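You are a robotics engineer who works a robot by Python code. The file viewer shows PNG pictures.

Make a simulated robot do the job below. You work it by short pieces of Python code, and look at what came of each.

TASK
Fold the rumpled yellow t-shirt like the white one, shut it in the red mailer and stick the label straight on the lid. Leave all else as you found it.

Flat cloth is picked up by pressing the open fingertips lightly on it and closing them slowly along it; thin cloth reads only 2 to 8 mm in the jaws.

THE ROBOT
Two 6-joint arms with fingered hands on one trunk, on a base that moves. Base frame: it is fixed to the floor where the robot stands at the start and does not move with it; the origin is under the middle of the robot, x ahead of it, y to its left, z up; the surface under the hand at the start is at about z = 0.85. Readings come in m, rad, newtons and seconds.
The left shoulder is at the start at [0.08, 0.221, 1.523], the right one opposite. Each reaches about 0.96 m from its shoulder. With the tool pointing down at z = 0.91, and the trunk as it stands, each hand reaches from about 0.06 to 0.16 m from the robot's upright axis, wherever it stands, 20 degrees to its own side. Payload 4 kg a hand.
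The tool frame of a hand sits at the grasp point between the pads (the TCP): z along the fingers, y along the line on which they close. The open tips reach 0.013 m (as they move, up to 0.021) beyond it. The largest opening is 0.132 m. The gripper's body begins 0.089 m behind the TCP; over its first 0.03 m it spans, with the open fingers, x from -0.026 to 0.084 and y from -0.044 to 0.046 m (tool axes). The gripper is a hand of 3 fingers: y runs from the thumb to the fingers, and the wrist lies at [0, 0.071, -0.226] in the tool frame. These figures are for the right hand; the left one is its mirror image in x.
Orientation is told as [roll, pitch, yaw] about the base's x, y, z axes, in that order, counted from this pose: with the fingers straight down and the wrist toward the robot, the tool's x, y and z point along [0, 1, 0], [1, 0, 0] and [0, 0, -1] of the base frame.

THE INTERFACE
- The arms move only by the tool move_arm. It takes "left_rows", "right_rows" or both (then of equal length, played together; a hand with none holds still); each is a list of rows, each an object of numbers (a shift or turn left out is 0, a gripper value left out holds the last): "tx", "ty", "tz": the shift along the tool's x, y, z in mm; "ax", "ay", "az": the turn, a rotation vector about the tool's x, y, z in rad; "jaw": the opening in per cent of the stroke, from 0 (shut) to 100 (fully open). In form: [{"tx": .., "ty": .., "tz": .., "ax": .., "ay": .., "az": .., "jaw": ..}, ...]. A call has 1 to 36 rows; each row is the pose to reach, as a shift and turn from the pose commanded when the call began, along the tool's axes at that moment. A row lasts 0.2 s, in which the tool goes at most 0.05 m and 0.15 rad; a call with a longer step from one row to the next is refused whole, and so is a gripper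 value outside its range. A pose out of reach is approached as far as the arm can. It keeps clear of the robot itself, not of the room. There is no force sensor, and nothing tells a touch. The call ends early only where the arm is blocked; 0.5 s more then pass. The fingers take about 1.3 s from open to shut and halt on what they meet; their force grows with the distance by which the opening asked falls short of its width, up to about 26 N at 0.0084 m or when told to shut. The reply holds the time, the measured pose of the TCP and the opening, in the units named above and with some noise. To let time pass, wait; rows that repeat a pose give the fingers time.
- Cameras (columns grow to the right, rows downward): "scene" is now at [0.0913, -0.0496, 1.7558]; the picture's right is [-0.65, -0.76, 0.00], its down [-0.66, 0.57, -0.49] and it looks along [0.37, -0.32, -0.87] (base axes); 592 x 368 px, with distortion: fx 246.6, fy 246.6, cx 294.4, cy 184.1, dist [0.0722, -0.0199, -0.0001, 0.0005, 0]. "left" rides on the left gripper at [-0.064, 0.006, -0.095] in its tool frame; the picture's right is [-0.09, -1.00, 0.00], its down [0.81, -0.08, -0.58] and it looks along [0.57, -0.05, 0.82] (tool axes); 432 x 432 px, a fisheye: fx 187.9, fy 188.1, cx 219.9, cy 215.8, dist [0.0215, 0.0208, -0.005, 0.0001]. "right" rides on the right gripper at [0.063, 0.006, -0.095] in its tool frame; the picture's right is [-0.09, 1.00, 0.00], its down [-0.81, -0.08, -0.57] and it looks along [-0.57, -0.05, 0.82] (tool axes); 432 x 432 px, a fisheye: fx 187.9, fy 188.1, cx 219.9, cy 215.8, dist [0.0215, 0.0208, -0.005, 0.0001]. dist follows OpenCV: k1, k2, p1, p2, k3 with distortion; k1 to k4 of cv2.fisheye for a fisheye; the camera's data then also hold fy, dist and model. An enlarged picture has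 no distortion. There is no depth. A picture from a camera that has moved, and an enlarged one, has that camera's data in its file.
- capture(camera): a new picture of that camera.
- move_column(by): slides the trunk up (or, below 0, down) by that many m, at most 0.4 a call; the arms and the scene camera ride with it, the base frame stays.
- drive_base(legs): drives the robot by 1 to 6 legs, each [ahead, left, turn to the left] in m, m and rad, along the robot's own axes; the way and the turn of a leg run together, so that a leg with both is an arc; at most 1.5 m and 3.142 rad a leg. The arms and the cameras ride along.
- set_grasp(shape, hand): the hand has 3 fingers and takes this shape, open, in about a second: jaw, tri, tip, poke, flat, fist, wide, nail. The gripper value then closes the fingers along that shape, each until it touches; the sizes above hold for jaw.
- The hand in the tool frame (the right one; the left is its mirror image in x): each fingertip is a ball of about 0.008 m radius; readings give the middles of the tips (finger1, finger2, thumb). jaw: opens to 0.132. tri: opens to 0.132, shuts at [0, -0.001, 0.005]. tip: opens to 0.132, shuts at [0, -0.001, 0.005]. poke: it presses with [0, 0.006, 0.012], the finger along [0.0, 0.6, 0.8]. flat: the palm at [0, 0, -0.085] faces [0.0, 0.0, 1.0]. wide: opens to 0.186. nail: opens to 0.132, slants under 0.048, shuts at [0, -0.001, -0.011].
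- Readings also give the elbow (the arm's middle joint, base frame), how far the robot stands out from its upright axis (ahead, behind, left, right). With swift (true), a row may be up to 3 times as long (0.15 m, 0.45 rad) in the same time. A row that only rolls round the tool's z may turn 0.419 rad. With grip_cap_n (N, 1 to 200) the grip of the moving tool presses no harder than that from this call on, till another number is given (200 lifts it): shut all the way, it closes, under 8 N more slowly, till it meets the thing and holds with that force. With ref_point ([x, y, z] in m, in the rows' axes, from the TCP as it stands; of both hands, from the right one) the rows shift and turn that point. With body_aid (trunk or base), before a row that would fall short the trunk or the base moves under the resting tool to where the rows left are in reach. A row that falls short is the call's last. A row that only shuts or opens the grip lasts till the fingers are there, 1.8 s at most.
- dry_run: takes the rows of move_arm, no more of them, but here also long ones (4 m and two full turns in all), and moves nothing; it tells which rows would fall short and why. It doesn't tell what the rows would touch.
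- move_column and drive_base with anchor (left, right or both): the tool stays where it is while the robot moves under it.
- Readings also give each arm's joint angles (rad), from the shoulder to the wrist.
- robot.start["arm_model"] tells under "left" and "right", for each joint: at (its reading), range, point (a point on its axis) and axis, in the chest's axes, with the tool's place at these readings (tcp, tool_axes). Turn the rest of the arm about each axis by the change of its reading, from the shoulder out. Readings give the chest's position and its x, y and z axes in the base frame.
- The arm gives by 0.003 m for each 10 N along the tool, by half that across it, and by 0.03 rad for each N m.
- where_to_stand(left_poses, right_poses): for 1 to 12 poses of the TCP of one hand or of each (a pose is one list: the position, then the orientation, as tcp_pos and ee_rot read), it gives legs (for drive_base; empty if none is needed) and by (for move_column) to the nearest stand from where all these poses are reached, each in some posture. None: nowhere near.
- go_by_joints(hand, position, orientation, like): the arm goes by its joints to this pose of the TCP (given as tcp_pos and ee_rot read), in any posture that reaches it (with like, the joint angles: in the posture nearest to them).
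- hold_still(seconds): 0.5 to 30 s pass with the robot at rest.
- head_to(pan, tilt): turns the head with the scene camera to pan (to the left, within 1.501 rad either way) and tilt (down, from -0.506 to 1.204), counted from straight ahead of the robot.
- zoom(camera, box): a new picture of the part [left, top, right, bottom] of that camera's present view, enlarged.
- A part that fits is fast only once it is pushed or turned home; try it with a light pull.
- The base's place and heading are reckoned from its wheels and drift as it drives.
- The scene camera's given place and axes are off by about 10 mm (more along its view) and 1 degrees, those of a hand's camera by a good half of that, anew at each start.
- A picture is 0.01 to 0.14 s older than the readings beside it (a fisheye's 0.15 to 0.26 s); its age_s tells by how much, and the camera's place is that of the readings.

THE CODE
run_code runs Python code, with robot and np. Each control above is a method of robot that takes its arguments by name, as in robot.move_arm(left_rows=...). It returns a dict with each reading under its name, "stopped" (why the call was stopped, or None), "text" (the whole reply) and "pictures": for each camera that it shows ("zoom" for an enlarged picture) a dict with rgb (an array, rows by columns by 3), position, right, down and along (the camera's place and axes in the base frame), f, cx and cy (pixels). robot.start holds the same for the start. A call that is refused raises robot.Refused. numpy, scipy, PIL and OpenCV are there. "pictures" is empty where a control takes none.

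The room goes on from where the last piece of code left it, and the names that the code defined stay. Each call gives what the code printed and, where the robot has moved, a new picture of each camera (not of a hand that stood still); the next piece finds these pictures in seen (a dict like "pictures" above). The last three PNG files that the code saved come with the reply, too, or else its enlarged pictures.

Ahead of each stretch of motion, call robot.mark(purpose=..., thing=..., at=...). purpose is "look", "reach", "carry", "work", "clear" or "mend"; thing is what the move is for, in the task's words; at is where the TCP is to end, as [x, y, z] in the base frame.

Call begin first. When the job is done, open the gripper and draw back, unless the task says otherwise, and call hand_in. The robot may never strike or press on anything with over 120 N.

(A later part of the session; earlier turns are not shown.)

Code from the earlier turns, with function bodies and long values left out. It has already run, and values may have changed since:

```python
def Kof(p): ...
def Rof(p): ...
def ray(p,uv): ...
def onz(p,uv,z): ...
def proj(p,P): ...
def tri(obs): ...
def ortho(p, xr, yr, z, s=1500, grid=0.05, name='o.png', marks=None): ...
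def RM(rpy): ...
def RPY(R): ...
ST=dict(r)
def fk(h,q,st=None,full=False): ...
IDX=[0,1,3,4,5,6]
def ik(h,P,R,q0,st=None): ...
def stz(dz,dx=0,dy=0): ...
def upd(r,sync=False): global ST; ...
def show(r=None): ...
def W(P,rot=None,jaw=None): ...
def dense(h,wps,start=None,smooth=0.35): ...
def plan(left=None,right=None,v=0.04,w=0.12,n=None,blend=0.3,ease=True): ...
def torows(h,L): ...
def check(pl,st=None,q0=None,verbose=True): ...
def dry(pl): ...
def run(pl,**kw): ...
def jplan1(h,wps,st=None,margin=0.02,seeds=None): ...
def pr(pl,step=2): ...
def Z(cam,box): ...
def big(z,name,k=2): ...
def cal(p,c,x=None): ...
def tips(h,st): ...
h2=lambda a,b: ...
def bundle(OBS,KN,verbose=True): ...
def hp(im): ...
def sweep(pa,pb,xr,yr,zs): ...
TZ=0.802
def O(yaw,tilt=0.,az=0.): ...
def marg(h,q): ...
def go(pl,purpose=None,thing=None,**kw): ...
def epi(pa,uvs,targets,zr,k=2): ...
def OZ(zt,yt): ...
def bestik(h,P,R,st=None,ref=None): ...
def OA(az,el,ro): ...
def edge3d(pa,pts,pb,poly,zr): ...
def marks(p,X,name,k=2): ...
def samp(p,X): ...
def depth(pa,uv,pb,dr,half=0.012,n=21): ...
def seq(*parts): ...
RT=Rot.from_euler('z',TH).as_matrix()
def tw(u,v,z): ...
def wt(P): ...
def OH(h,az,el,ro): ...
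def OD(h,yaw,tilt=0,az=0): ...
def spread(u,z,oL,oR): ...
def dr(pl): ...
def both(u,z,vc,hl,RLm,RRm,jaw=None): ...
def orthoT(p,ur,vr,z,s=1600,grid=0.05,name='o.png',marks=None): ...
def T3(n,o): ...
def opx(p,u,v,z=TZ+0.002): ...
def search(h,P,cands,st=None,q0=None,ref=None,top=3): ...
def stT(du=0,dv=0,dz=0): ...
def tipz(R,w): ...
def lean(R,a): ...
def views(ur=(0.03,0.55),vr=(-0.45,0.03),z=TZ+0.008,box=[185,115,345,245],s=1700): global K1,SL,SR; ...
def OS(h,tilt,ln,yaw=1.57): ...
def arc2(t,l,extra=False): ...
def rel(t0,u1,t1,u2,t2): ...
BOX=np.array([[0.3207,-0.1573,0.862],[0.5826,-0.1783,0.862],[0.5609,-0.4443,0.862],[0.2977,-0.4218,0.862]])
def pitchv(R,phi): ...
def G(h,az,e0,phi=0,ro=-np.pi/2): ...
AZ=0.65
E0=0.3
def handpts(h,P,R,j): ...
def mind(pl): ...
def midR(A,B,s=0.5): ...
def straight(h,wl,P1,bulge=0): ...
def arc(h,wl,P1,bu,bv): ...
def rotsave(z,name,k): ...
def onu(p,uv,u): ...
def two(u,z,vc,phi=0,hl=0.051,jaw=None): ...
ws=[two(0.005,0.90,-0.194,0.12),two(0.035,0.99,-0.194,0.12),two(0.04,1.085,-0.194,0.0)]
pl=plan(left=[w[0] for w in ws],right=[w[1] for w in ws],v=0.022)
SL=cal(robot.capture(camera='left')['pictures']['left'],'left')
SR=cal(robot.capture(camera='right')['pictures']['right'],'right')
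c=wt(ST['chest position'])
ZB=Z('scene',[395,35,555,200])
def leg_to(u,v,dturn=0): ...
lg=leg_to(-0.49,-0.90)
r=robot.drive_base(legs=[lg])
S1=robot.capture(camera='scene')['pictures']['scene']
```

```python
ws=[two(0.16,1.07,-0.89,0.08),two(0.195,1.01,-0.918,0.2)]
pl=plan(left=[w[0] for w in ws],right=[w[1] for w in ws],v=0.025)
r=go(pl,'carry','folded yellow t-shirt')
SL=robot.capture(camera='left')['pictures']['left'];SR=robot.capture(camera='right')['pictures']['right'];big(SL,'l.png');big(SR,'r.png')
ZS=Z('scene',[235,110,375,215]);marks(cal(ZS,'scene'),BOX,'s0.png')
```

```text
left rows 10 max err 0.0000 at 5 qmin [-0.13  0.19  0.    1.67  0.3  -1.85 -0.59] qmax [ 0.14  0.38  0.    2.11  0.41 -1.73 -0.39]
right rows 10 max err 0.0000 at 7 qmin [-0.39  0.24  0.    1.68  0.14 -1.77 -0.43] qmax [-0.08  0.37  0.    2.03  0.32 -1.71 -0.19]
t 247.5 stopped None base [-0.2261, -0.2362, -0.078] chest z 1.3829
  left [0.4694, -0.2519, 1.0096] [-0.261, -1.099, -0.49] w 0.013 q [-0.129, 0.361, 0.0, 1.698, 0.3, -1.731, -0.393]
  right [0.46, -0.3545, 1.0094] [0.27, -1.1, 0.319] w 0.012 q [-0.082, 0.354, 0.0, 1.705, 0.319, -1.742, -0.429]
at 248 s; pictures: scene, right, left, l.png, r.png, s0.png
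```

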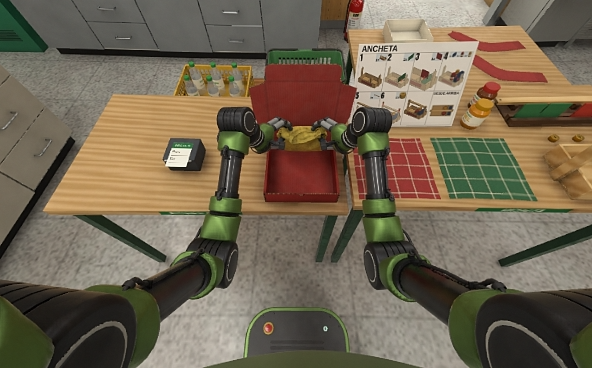

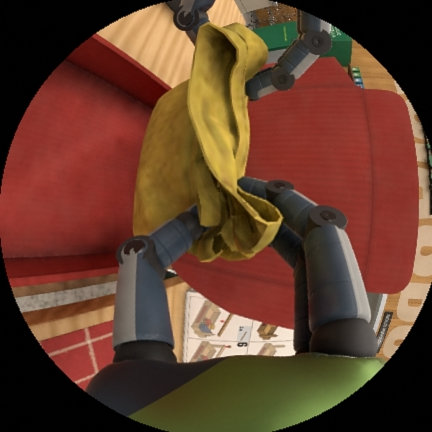

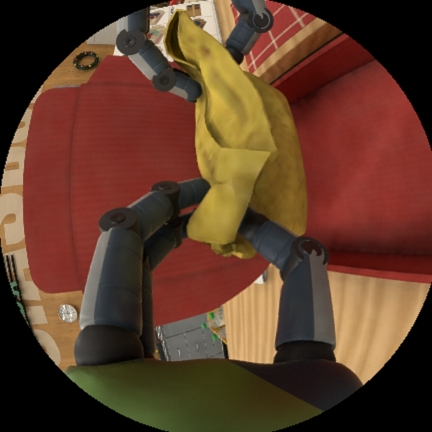

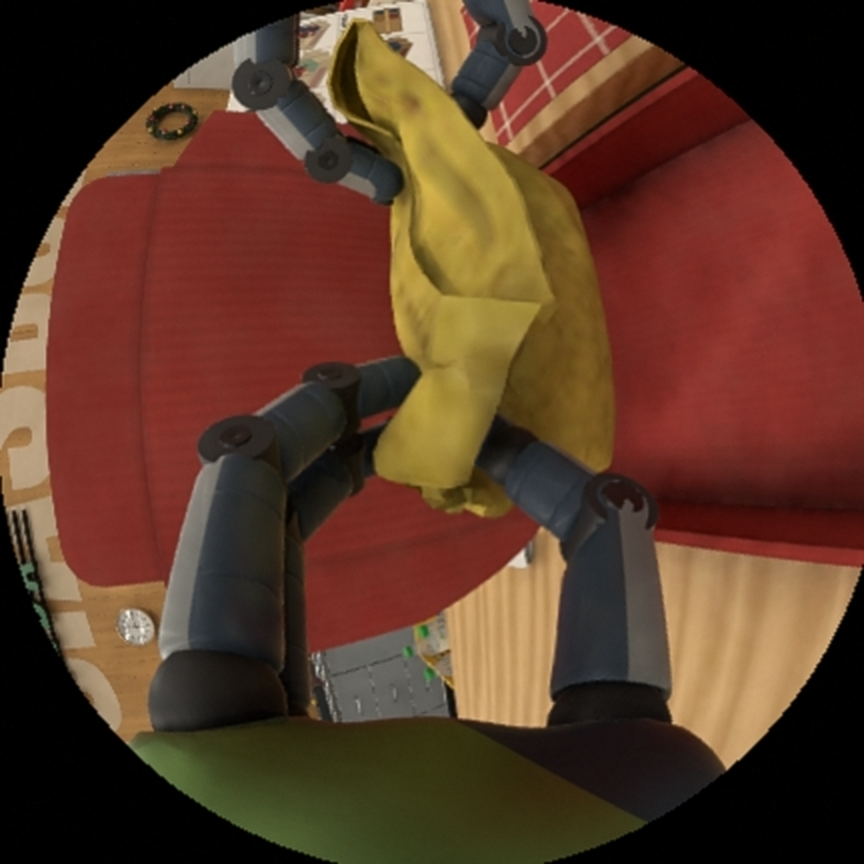

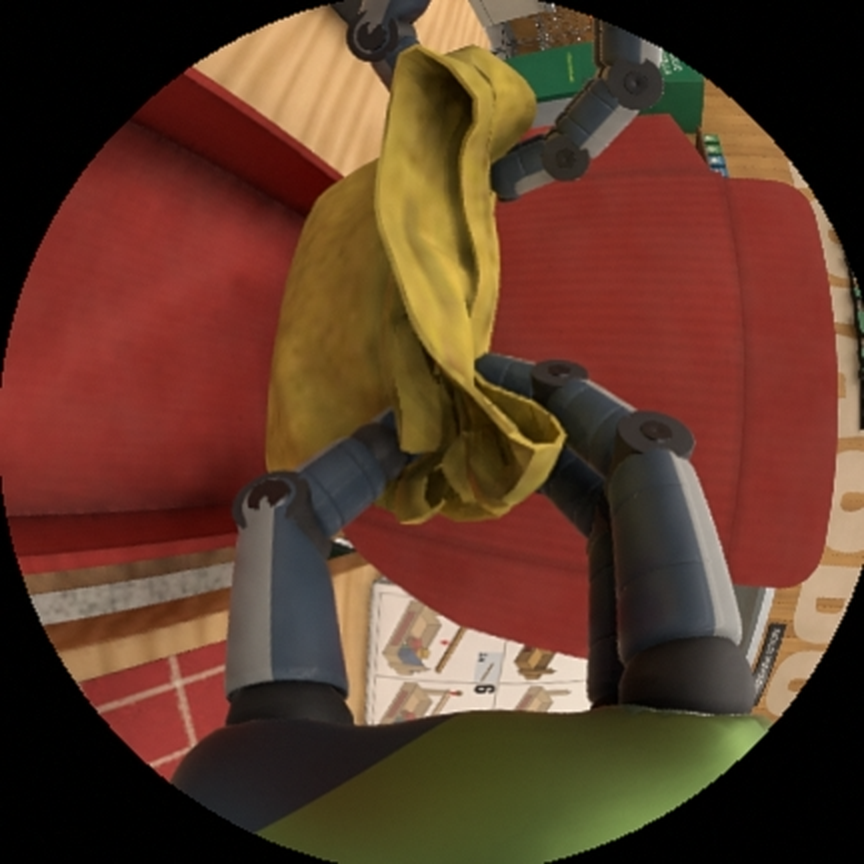

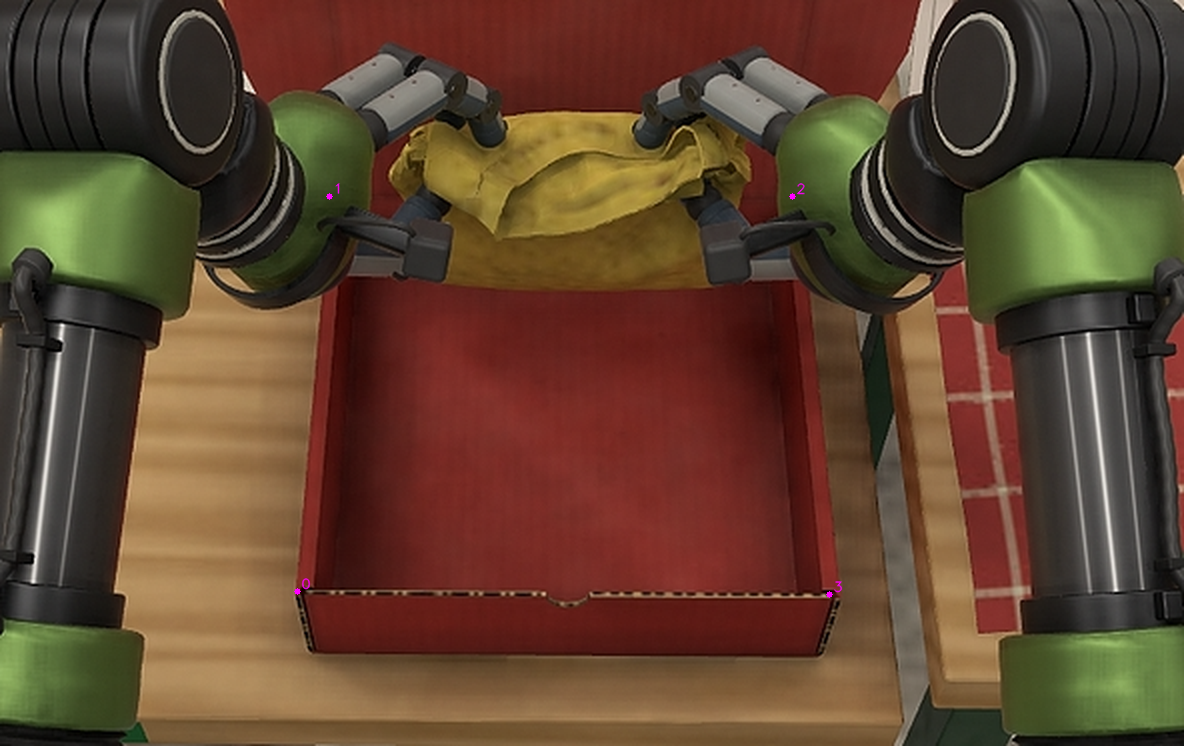

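```python
show()
zs=cal(ZS,'scene');sl,sr=cal(SL,'left'),cal(SR,'right')
for n,uv,z in(('NL top',(298,591),0.862),('NR top',(839,594),0.862),('NL bot',(312,653),TZ),('NR bot',(822,656),TZ),('NL in',(315,589),0.862),('NR in',(821,592),0.862),('notch',(568,594),0.862),('table corner',(903,724),TZ)):
    print(n,wt(np.ravel(onz(zs,h2(*uv),z))).round(4))
T3('botL',[(sl,h2(604,470)),(sr,h2(320,195))]);T3('botR',[(sl,h2(570,190)),(sr,h2(270,472))])
T3('botM',[(sl,h2(606,320)),(sr,h2(280,330)),(zs,h2(570,291))])
for z in(0.86,0.87,0.88,0.89): print(z,wt(np.ravel(onz(zs,h2(570,291),z))).round(3))
```

```text
t 247.5 stopped None base [-0.2261, -0.2362, -0.078] chest z 1.3829
  left [0.4694, -0.2519, 1.0096] [-0.261, -1.099, -0.49] w 0.013 q [-0.129, 0.361, 0.0, 1.698, 0.3, -1.731, -0.393]
  right [0.46, -0.3545, 1.0094] [0.27, -1.1, 0.319] w 0.012 q [-0.082, 0.354, 0.0, 1.705, 0.319, -1.742, -0.429]
NL top [ 0.0389 -0.7862  0.862 ]
NR top [ 0.0373 -1.0561  0.862 ]
NL bot [ 0.0354 -0.7868  0.802 ]
NR bot [ 0.0339 -1.0555  0.802 ]
NL in [ 0.0401 -0.7946  0.862 ]
NR in [ 0.0384 -1.0472  0.862 ]
notch [ 0.0372 -0.9212  0.862 ]
table corner [-0.0054 -1.0937  0.802 ]
botL [ 0.2214 -0.8333  0.8888] [0.0023 0.0023]
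botR [ 0.2144 -1.0056  0.8893] [0.0004 0.0004]
botM [ 0.2227 -0.9228  0.8714] [0.001  0.0005 0.0011]
0.86 [ 0.233 -0.924  0.86 ]
0.87 [ 0.224 -0.924  0.87 ]
0.88 [ 0.216 -0.924  0.88 ]
0.89 [ 0.208 -0.923  0.89 ]
at 248 s; pictures: none, as the robot has not moved
```

```python
def hull(h,P,R,w):
    s=1 if h=='right' else -1;k=0.046+0.2*w;L=[]
    for t in np.linspace(0,1,8):
        for x in(-0.011,0.011):
            L.append([x,-(w/2+0.017)*(1-t)-k*t,0.006*(1-t)-0.033*t]);L.append([x,-k*(1-t)-0.044*t,-0.033*(1-t)-0.089*t])
        for x in(-0.023,0.023):
            L.append([x,(w/2+0.016)*(1-t)+k*t,0.006*(1-t)-0.033*t]);L.append([x,k*(1-t)+0.046*t,-0.033*(1-t)-0.089*t])
        for x in(-0.03,0,0.03): L.append([x,-0.044,-0.089-0.06*t])
    L+=[[s*0.084,y,z] for y in(-0.012,0.024) for z in(-0.085,-0.119)]
    return wt(P+np.array(L)@R.T)
def wallclear(h,P,R,w):
    X=hull(h,P,R,w);dz=np.maximum(X[:,2]-0.866,0)
    d1=np.hypot(X[:,0]-0.037,dz);d2=np.hypot(np.abs(X[:,1]+0.921)-0.13,dz)
    out=(X[:,0]<0.037)&(dz==0)
    return round(float(np.where(out,-d1,d1).min()),3),round(float(d2.min()),3),round(float(X[:,2].min()),3)
VC=-0.919
for u,z,phi,w in((0.118,0.845,0.7,0.013),(0.118,0.845,0.7,0.04),(0.118,0.84,0.8,0.013),(0.118,0.84,0.8,0.04),(0.118,0.85,0.75,0.04)):
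    a,b=two(u,z,VC,phi);q,e=ik('left',a[0],a[1],ST['left_joint angles']);q2,e2=ik('right',b[0],b[1],ST['right_joint angles'])
    print(u,z,phi,w,wallclear('left',a[0],a[1],w),round(e,3),q[5].round(2),round(e2,3),q2[5].round(2),(a[1][:,2]@RT).round(2))
```

```text
0.118 0.845 0.7 0.013 (0.014, 0.008, 0.823) 0.0 -1.85 0.0 -1.87 [ 0.39 -0.58 -0.72]
0.118 0.845 0.7 0.04 (0.012, 0.008, 0.815) 0.0 -1.85 0.0 -1.87 [ 0.39 -0.58 -0.72]
0.118 0.84 0.8 0.013 (0.017, 0.009, 0.819) 0.0 -1.91 0.0 -1.93 [ 0.32 -0.58 -0.75]
0.118 0.84 0.8 0.04 (0.015, 0.009, 0.812) 0.0 -1.91 0.0 -1.93 [ 0.32 -0.58 -0.75]
0.118 0.85 0.75 0.04 (0.015, 0.015, 0.821) 0.0 -1.9 0.0 -1.92 [ 0.36 -0.58 -0.73]
at 248 s; pictures: none, as the robot has not moved
```

```python
ws=[two(0.228,0.985,VC,0.22),two(0.222,0.956,VC,0.3),two(0.180,0.930,VC,0.46),two(0.142,0.890,VC,0.62),two(0.119,0.850,VC,0.75)]
pl=plan(left=[w[0] for w in ws],right=[w[1] for w in ws],v=0.014,w=0.06)
print([min(wallclear('left',P,R,0.013)[:2]) for P,R,j in pl['left']])
r=go(pl,'carry','folded yellow t-shirt')
SL=robot.capture(camera='left')['pictures']['left'];SR=robot.capture(camera='right')['pictures']['right'];big(SL,'l.png');big(SR,'r.png')
ZS=Z('scene',[240,120,365,215]);big(ZS,'s0.png')
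```

```text
[0.119, 0.113, 0.106, 0.097, 0.087, 0.078, 0.072, 0.067, 0.063, 0.058, 0.052, 0.047, 0.042, 0.037, 0.031, 0.024, 0.017, 0.015]
left rows 18 max err 0.0000 at 2 qmin [-0.13  0.38  0.    1.31  0.3  -1.9  -0.42] qmax [-0.12  0.45  0.    1.67  0.39 -1.65 -0.31]
right rows 18 max err 0.0000 at 2 qmin [-0.09  0.37  0.    1.32  0.32 -1.92 -0.46] qmax [-0.08  0.44  0.    1.67  0.38 -1.67 -0.35]
t 251.8 stopped None base [-0.2261, -0.2362, -0.078] chest z 1.3829
  left [0.3943, -0.2456, 0.8498] [-0.514, -0.572, -0.293] w 0.0127 q [-0.12, 0.37, 0.0, 1.332, 0.387, -1.906, -0.311]
  right [0.3862, -0.3486, 0.8491] [0.517, -0.57, 0.131] w 0.0121 q [-0.077, 0.363, 0.0, 1.339, 0.382, -1.923, -0.353]
at 253 s; pictures: scene, right, left, l.png, r.png, s0.png
```

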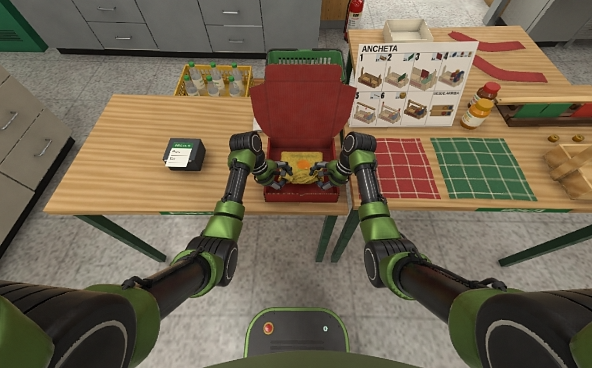

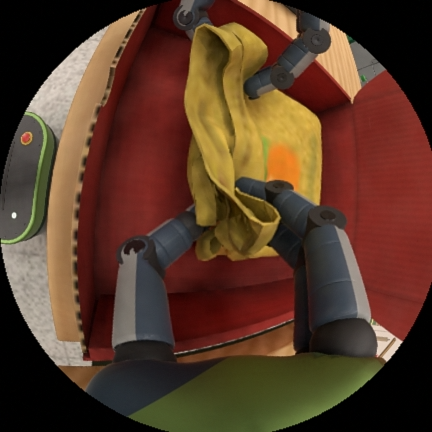

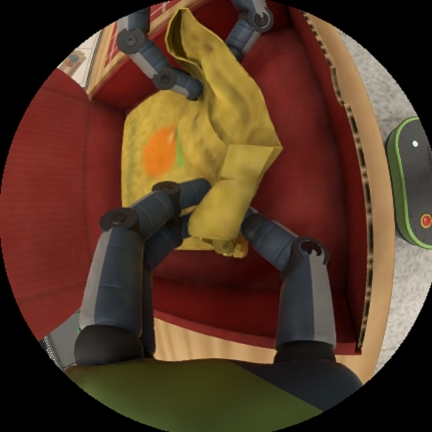

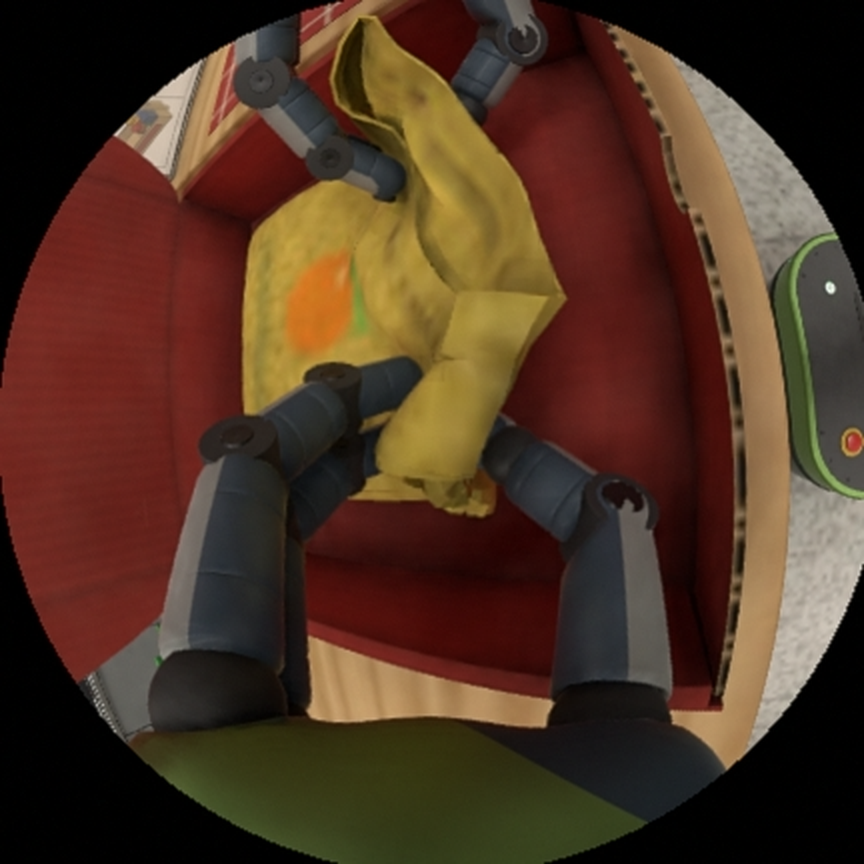

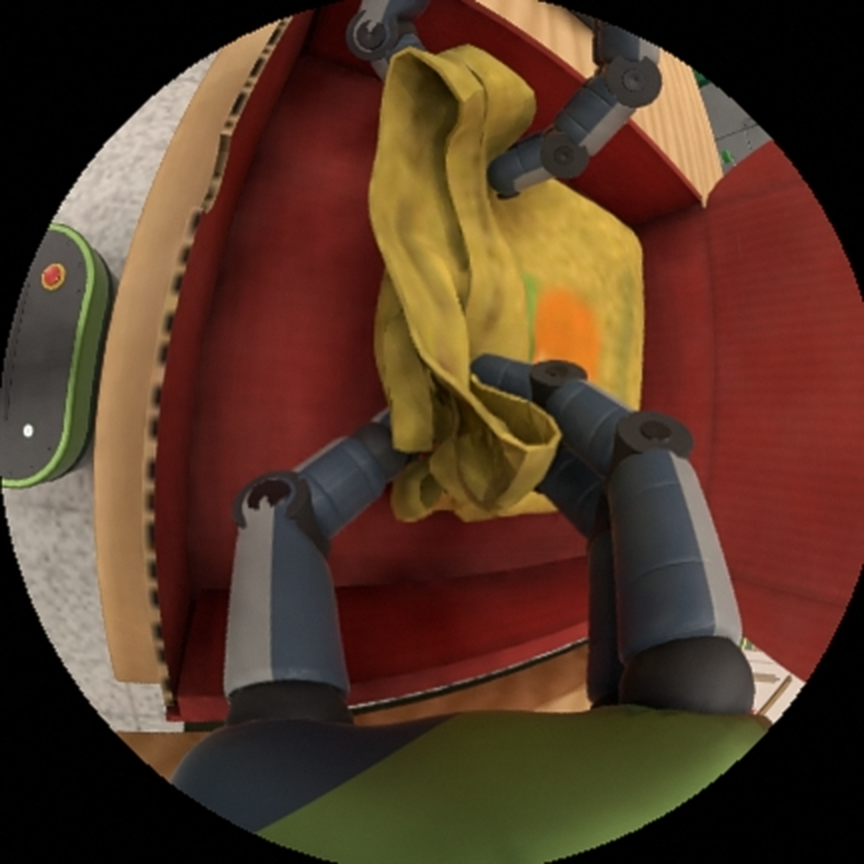

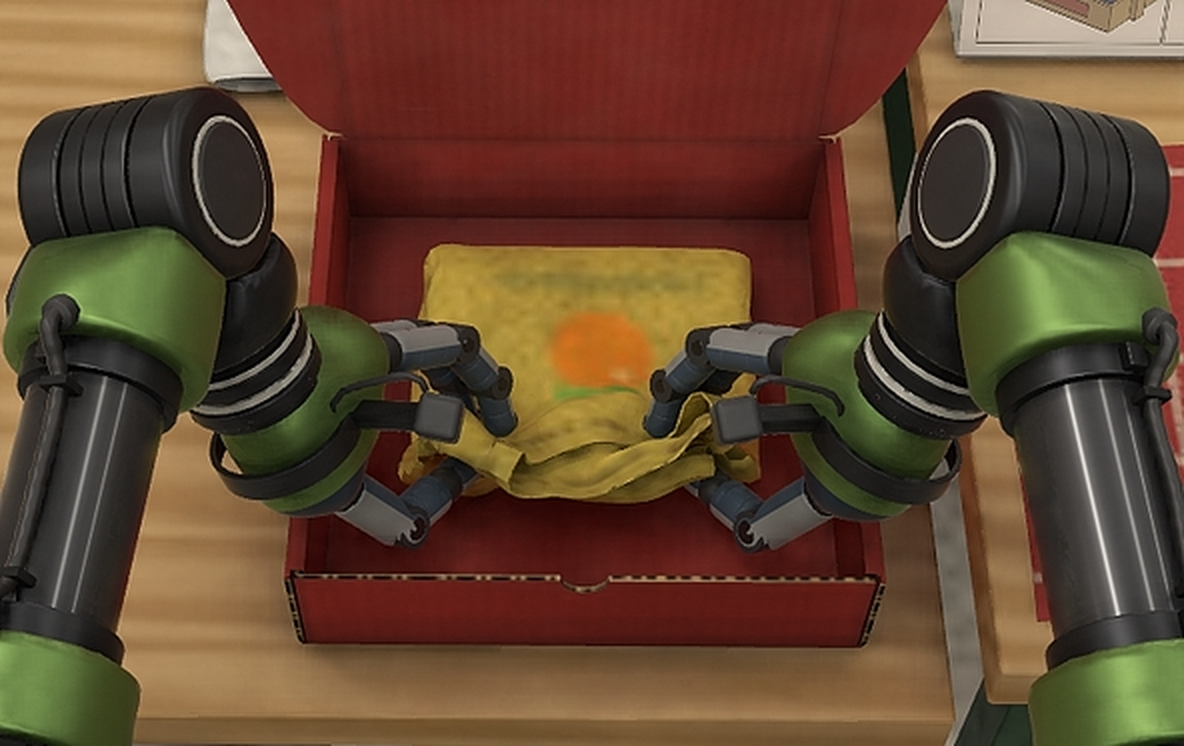

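```python
zs=cal(ZS,'scene');sl,sr=cal(SL,'left'),cal(SR,'right')
for n,uv,z in(('fold',(590,247),0.822),('foldL',(428,250),0.822),('foldR',(748,255),0.822),('floor far',(590,218),TZ+0.003),('hinge',(590,140),0.864),('FL top',(324,137),0.864),('FR top',(843,141),0.864),('NL top',(285,575),0.864),('NR top',(885,578),0.864),('NL bot',(303,641),TZ),('NR bot',(866,646),TZ)):
    print(n,wt(np.ravel(onz(zs,h2(*uv),z))).round(4))
T3('foldL',[(zs,h2(430,248)),(sr,h2(640,240))]);T3('foldR',[(zs,h2(748,255)),(sl,h2(252,235))])
T3('FLtop',[(zs,h2(334,135)),(sr,h2(706,206))]);T3('FRtop',[(zs,h2(828,138)),(sl,h2(180,200))])
T3('NLtop',[(zs,h2(285,575)),(sl,h2(720,708))]);T3('NRtop',[(zs,h2(885,578)),(sr,h2(168,720))])
T3('Lneck',[(sl,h2(566,297)),(sr,h2(408,48))])
```

```text
fold [ 0.2616 -0.9264  0.822 ]
foldL [ 0.2598 -0.8405  0.822 ]
foldR [ 0.256  -1.0098  0.822 ]
floor far [ 0.2958 -0.927   0.805 ]
hinge [ 0.2988 -0.9261  0.864 ]
FL top [ 0.3014 -0.7869  0.864 ]
FR top [ 0.2976 -1.0578  0.864 ]
NL top [ 0.0376 -0.7857  0.864 ]
NR top [ 0.0361 -1.0562  0.864 ]
NL bot [ 0.0366 -0.7871  0.802 ]
NR bot [ 0.0341 -1.0559  0.802 ]
foldL [ 0.249  -0.8426  0.8367] [0.0001 0.0001]
foldR [ 0.2549 -1.0079  0.827 ] [0.0028 0.0028]
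FLtop [ 0.3033 -0.7927  0.8646] [0.001 0.001]
FRtop [ 0.3    -1.0489  0.8657] [0.0017 0.0017]
NLtop [ 0.0364 -0.7864  0.8651] [0.0007 0.0007]
NRtop [ 0.0346 -1.0552  0.8652] [0.001 0.001]
Lneck [ 0.0694 -0.8849  0.8886] [0.0011 0.0011]
at 253 s; pictures: none, as the robot has not moved
```

```python
a,b=two(0.148,0.847,VC,0.70);print(wallclear('left',a[0],a[1],0.04),wallclear('right',b[0],b[1],0.04))
pl=plan(left=[a],right=[b],v=0.01)
r=go(pl,'carry','folded yellow t-shirt')
ZS=Z('scene',[240,120,365,215]);big(ZS,'s0.png')
```

```text
(0.041, 0.01, 0.817) (0.041, 0.008, 0.817)
left rows 5 max err 0.0000 at 2 qmin [-0.12  0.39  0.    1.21  0.37 -1.9  -0.35] qmax [-0.12  0.44  0.    1.3   0.38 -1.82 -0.32]
right rows 5 max err 0.0000 at 2 qmin [-0.08  0.38  0.    1.22  0.36 -1.91 -0.39] qmax [-0.08  0.43  0.    1.31  0.38 -1.83 -0.35]
t 254.2 stopped None base [-0.2262, -0.2362, -0.078] chest z 1.3829
  left [0.423, -0.2487, 0.8468] [-0.504, -0.615, -0.301] w 0.0127 q [-0.117, 0.431, 0.0, 1.227, 0.374, -1.826, -0.351]
  right [0.4158, -0.3502, 0.8455] [0.507, -0.614, 0.138] w 0.0121 q [-0.075, 0.426, 0.0, 1.23, 0.368, -1.841, -0.391]
at 255 s; pictures: scene, right, left, s0.png
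```

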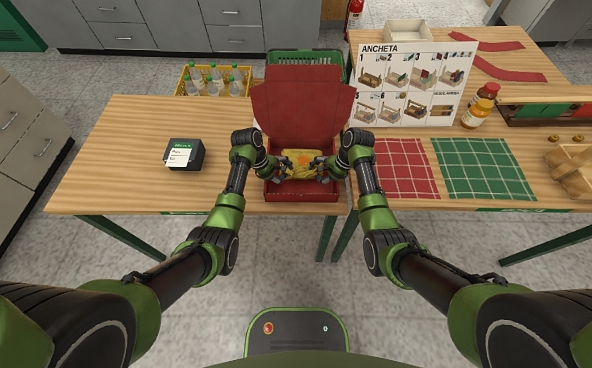

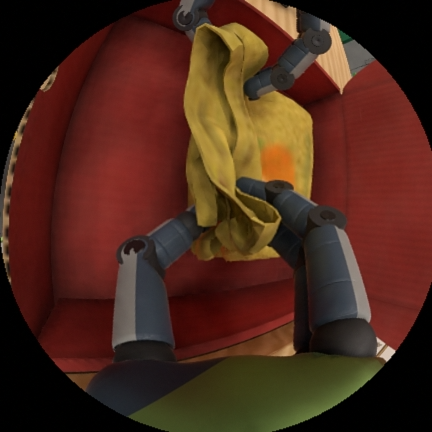

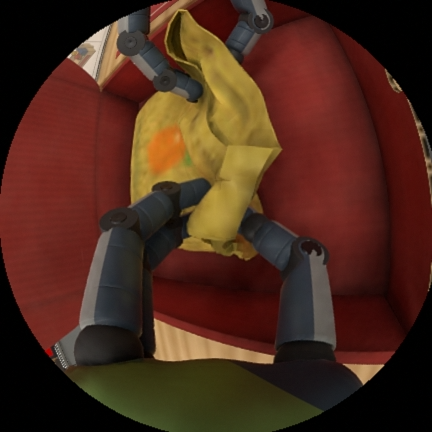

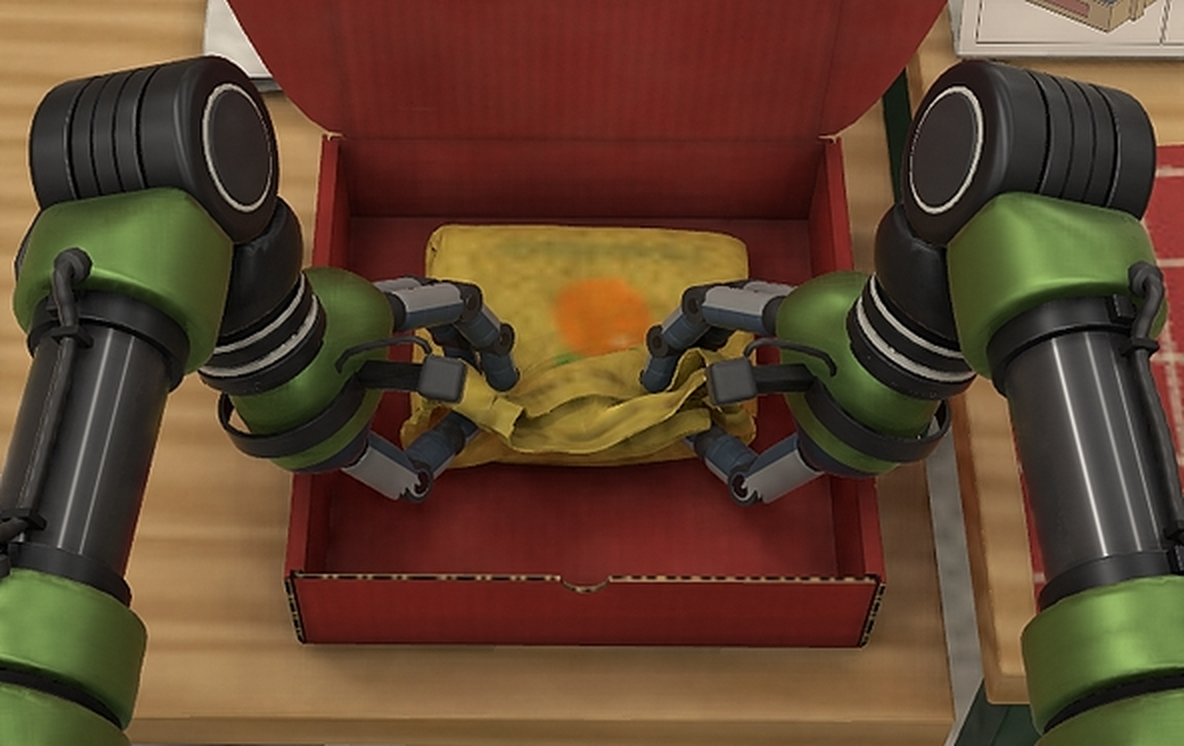

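```python
def sym(u,z,hl,az,e,jaw=None,phi=0,vc=-0.921): return W(tw(u,vc+hl,z),G('left',az,e,phi),jaw),W(tw(u,vc-hl,z),G('right',az,e,phi),jaw)
def PL(ws,**k): return dict(left=[w[0] for w in ws],right=[w[1] for w in ws],**k)
pl=seq(PL([two(0.130,0.849,VC,0.70)],v=0.009),PL([two(0.130,0.855,VC,0.70,jaw=45)],n=4,ease=False),
   PL([sym(0.134,0.862,0.098,0.15,0.93,50),sym(0.130,0.925,0.108,0.15,0.75,40)],v=0.016,w=0.09,blend=0.15))
check(pl);print(dr(pl));print(mind(pl))
for a,b in zip(pl['left'],pl['right']): print(wallclear('left',a[0],a[1],max(0.013,a[2]*0.00132)),wallclear('right',b[0],b[1],max(0.013,b[2]*0.00132)),wt(handpts('left',*a))[2].round(3))
```

```text
left rows 22 max err 0.0000 at 16 qmin [-0.25  0.22  0.    1.22 -0.01 -1.88 -0.35] qmax [-0.12  0.44  0.    1.77  0.37 -1.82  0.1 ]
right rows 22 max err 0.0000 at 16 qmin [-0.2   0.21  0.    1.23 -0.   -1.88 -0.39] qmax [-0.08  0.43  0.    1.79  0.37 -1.84  0.05]
every row is in reach
left 
[0.071, 0.071, 0.071, 0.071, 0.071, 0.068, 0.065, 0.063, 0.06, 0.064, 0.074, 0.089, 0.092, 0.088, 0.083, 0.08, 0.081, 0.086, 0.092, 0.097, 0.101, 0.102]
(0.04, 0.01, 0.825) (0.04, 0.008, 0.825) [ 0.143 -0.871  0.836]
(0.037, 0.01, 0.825) (0.037, 0.008, 0.825) [ 0.138 -0.871  0.837]
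(0.032, 0.011, 0.826) (0.032, 0.009, 0.826) [ 0.132 -0.871  0.837]
(0.028, 0.011, 0.827) (0.028, 0.01, 0.827) [ 0.127 -0.871  0.838]
(0.027, 0.011, 0.827) (0.027, 0.01, 0.827) [ 0.126 -0.871  0.838]
(0.027, 0.013, 0.828) (0.027, 0.011, 0.828) [ 0.12  -0.87   0.835]
(0.026, 0.014, 0.825) (0.026, 0.013, 0.825) [ 0.114 -0.868  0.832]
(0.026, 0.015, 0.822) (0.026, 0.014, 0.822) [ 0.108 -0.867  0.83 ]
(0.025, 0.017, 0.819) (0.025, 0.016, 0.819) [ 0.102 -0.866  0.827]
(0.024, 0.018, 0.82) (0.024, 0.017, 0.82) [ 0.102 -0.864  0.827]
(0.024, 0.02, 0.82) (0.024, 0.021, 0.82) [ 0.103 -0.859  0.827]
(0.023, 0.019, 0.822) (0.023, 0.022, 0.822) [ 0.103 -0.852  0.828]
(0.023, 0.018, 0.823) (0.023, 0.02, 0.823) [ 0.104 -0.845  0.828]
(0.022, 0.016, 0.824) (0.022, 0.018, 0.824) [ 0.104 -0.838  0.829]
(0.022, 0.014, 0.825) (0.022, 0.015, 0.825) [ 0.105 -0.83   0.83 ]
(0.022, 0.012, 0.827) (0.022, 0.012, 0.827) [ 0.105 -0.823  0.83 ]
(0.024, 0.01, 0.834) (0.024, 0.01, 0.834) [ 0.106 -0.818  0.837]
(0.028, 0.009, 0.847) (0.028, 0.009, 0.847) [ 0.108 -0.816  0.851]
(0.033, 0.01, 0.861) (0.033, 0.01, 0.861) [ 0.109 -0.814  0.865]
(0.041, 0.013, 0.876) (0.041, 0.013, 0.876) [ 0.111 -0.812  0.88 ]
(0.047, 0.021, 0.886) (0.047, 0.021, 0.886) [ 0.112 -0.811  0.89 ]
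(0.05, 0.024, 0.889) (0.05, 0.024, 0.889) [ 0.112 -0.81   0.894]
at 255 s; pictures: scene
```

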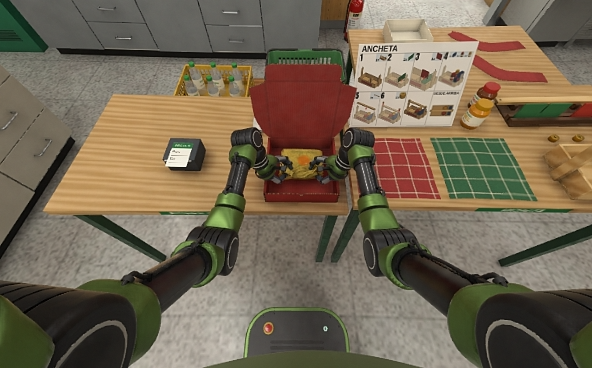

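```python
r=go(pl,'clear','folded yellow t-shirt')
SL=robot.capture(camera='left')['pictures']['left'];SR=robot.capture(camera='right')['pictures']['right'];big(SL,'l.png');big(SR,'r.png')
ZS=Z('scene',[240,120,365,215]);big(ZS,'s0.png')
```

```text
left rows 22 max err 0.0000 at 16 qmin [-0.25  0.22  0.    1.22 -0.01 -1.88 -0.35] qmax [-0.12  0.44  0.    1.77  0.37 -1.82  0.1 ]
right rows 22 max err 0.0000 at 16 qmin [-0.2   0.21  0.    1.23 -0.   -1.88 -0.39] qmax [-0.08  0.43  0.    1.79  0.37 -1.84  0.05]
t 259.4 stopped None base [-0.2261, -0.2362, -0.078] chest z 1.3836
  left [0.4103, -0.1918, 0.9243] [0.004, -0.817, -0.231] w 0.0531 q [-0.246, 0.215, 0.0, 1.782, -0.014, -1.874, 0.091]
  right [0.3914, -0.4082, 0.9238] [0.005, -0.817, 0.066] w 0.0525 q [-0.188, 0.195, 0.0, 1.803, -0.003, -1.874, 0.04]
at 259 s; pictures: scene, right, left, l.png, r.png, s0.png
```

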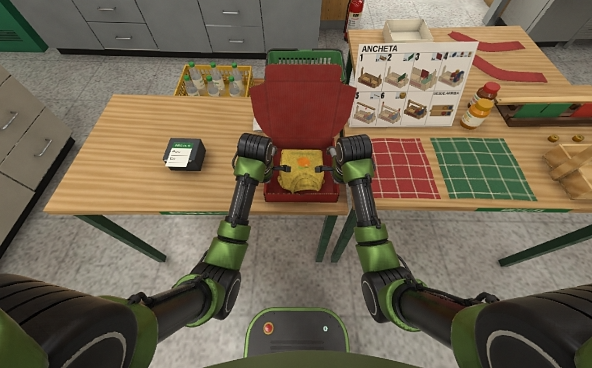

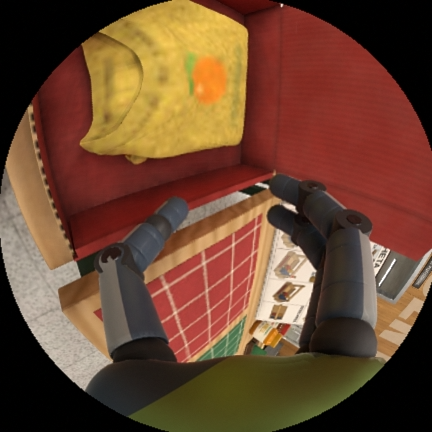

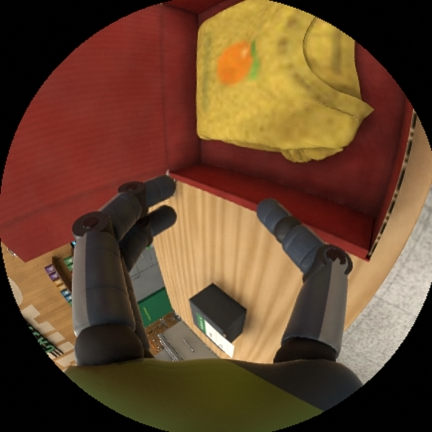

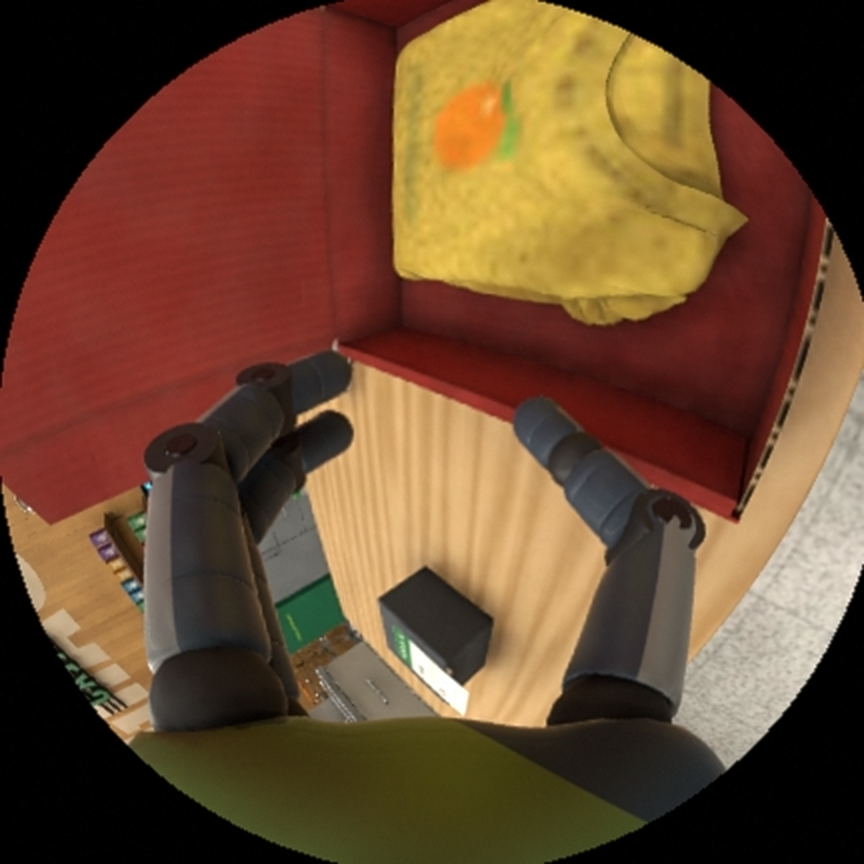

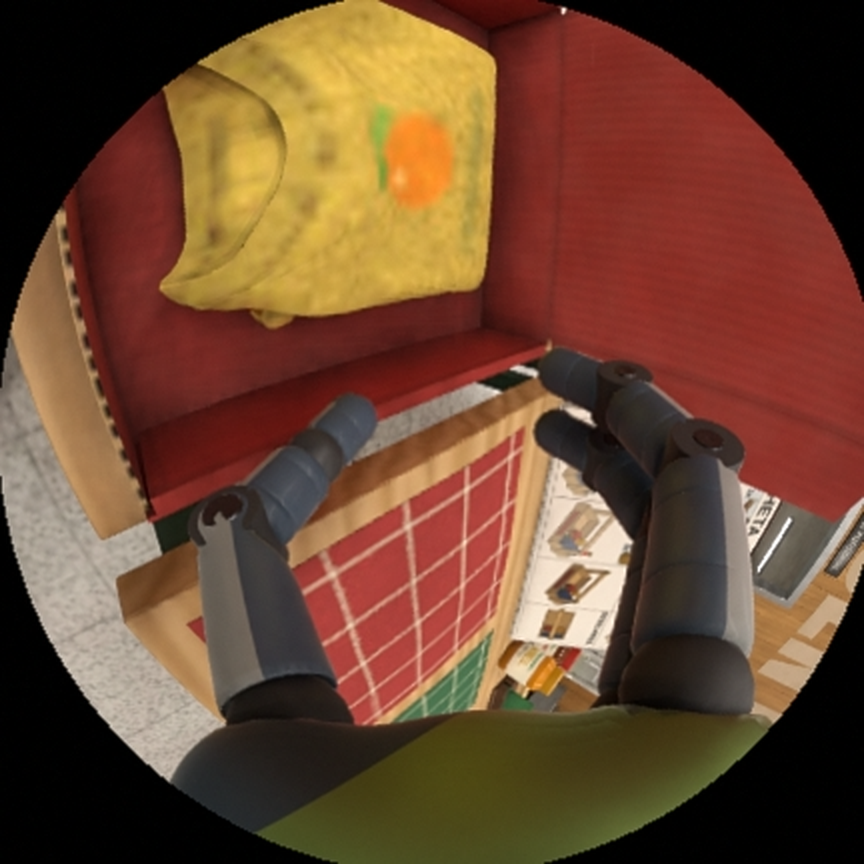

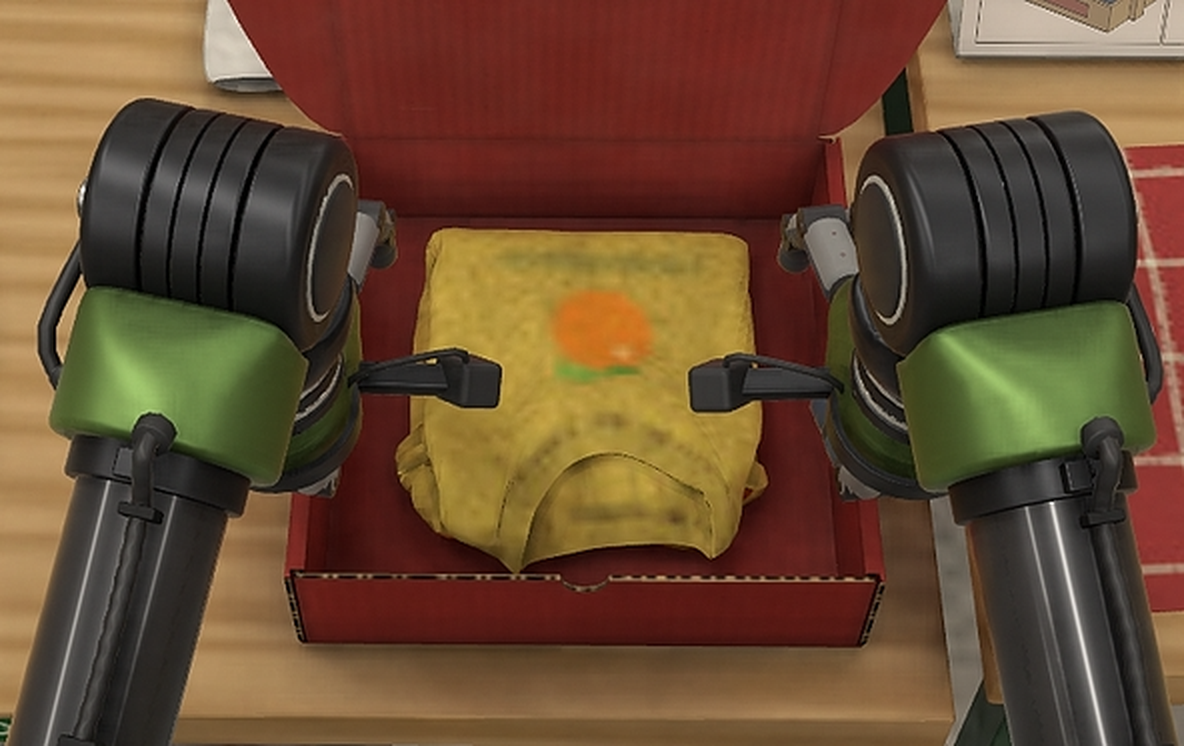

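```python
zs=cal(ZS,'scene');sl,sr=cal(SL,'left'),cal(SR,'right')
T3('Lneck',[(zs,h2(517,573)),(sl,h2(748,220))]);T3('Rneck',[(zs,h2(712,559)),(sr,h2(161,287))])
T3('neckline',[(zs,h2(608,453)),(sl,h2(608,92)),(sr,h2(286,148))])
T3('print glint',[(zs,h2(625,352)),(sl,h2(488,106)),(sr,h2(402,180))])
T3('foldL',[(zs,h2(432,234)),(sl,h2(398,270))]);T3('foldR',[(zs,h2(746,240)),(sr,h2(484,284))])
ZLid=Z('scene',[235,50,370,150]);big(ZLid,'s0.png')
ZL=Z('left',[0,60,220,280]);big(ZL,'l.png');ZR=Z('right',[212,60,432,280]);big(ZR,'r.png')
```

```text
Lneck [ 0.0629 -0.889   0.821 ] [0.0006 0.0006]
Rneck [ 0.0657 -0.9819  0.8298] [0.0001 0.0001]
neckline [ 0.1174 -0.9333  0.843 ] [0.0003 0.0003 0.0005]
print glint [ 0.1871 -0.9422  0.832 ] [0.0018 0.0008 0.001 ]
foldL [ 0.2552 -0.8455  0.8408] [0.0018 0.0018]
foldR [ 0.2523 -1.0054  0.8388] [0.0017 0.0017]
at 259 s; pictures: s0.png, l.png, r.png
```

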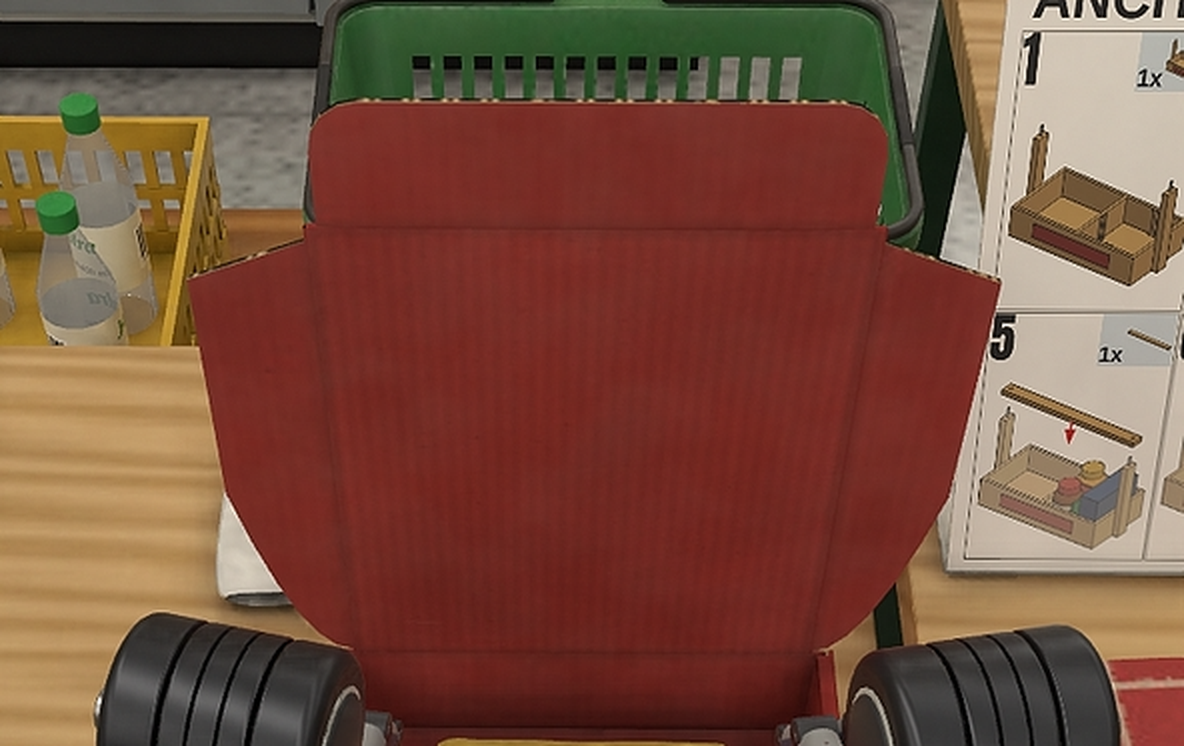

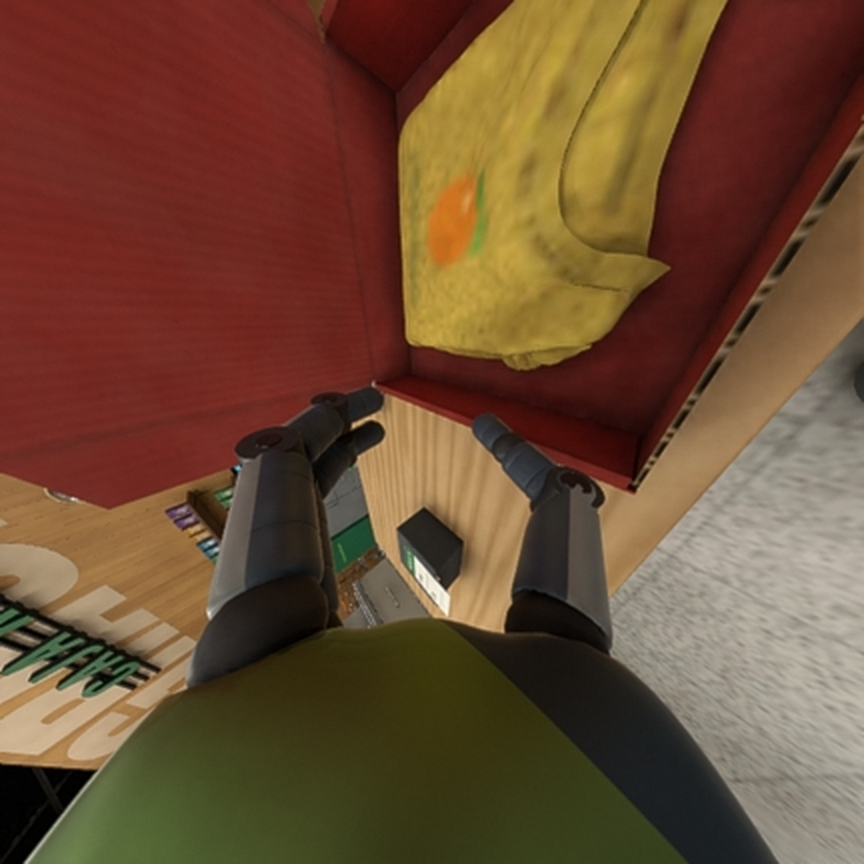

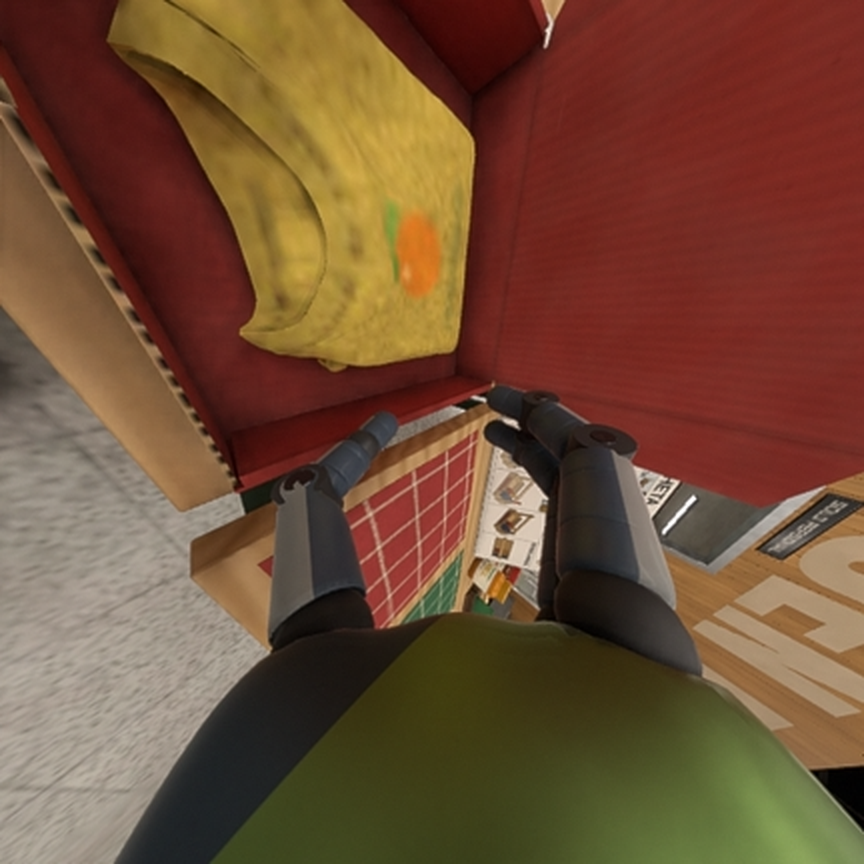

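```python
zb,zd=cal(ZB,'scene'),cal(ZLid,'scene')
LP={}
for n,a,b in(('hingeL',(415,404),(350,650)),('hingeR',(697,405),(820,650)),('lidTL',(568,143),(306,226)),('lidTR',(913,141),(886,226)),('wingL top',(474,172),(189,278)),('wingR top',(954,176),(1000,280)),('wingL root',(562,152),(304,239)),('wingR root',(906,153),(886,242)),('wingL knee',(408,298),(228,497)),('wingR knee',(848,305),(950,497)),('flapL',(640,66),(345,102)),('flapR',(935,68),(850,102))):
    LP[n]=T3(n,[(zb,h2(*a)),(zd,h2(*b))])
T3('wingL top (hand)',[(zd,h2(189,278)),(sl,h2(50,524))]);T3('wingR top (hand)',[(zd,h2(1000,280)),(sr,h2(835,520))])
T3('wingL knee (hand)',[(zd,h2(228,497)),(sl,h2(50,524))]);T3('wingR knee (hand)',[(zd,h2(950,497)),(sr,h2(835,520))])
ZB2=Z('scene',[240,55,300,145]);big(ZB2,'a1.png')
```

```text
hingeL [ 0.3007 -0.7962  0.8619] [0.0021 0.0021]
hingeR [ 0.3007 -1.0502  0.8618] [0.0015 0.0015]
lidTL [ 0.3003 -0.8019  1.1224] [0.0029 0.0029]
lidTR [ 0.3018 -1.0472  1.1216] [0.0014 0.0014]
wingL top [ 0.3035 -0.7473  1.0956] [0.002 0.002]
wingR top [ 0.3056 -1.1018  1.0913] [0.0017 0.0017]
wingL root [ 0.2993 -0.8005  1.1163] [0.0033 0.0033]
wingR root [ 0.3012 -1.0483  1.1134] [0.0021 0.0021]
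wingL knee [ 0.3032 -0.746   0.9746] [0.0018 0.0018]
wingR knee [ 0.2937 -1.0985  0.9795] [0.0002 0.0002]
flapL [ 0.3032 -0.8234  1.1771] [0.0025 0.0025]
flapR [ 0.307  -1.0255  1.1733] [0.0024 0.0024]
wingL top (hand) [ 0.2985 -0.7464  1.1009] [0.0022 0.0022]
wingR top (hand) [ 0.2977 -1.0984  1.0997] [0.0008 0.0008]
wingL knee (hand) [ 0.2111 -0.7768  1.0634] [0.0098 0.0098]
wingR knee (hand) [ 0.2102 -1.0655  1.0624] [0.0097 0.0097]
at 259 s; pictures: a1.png
```

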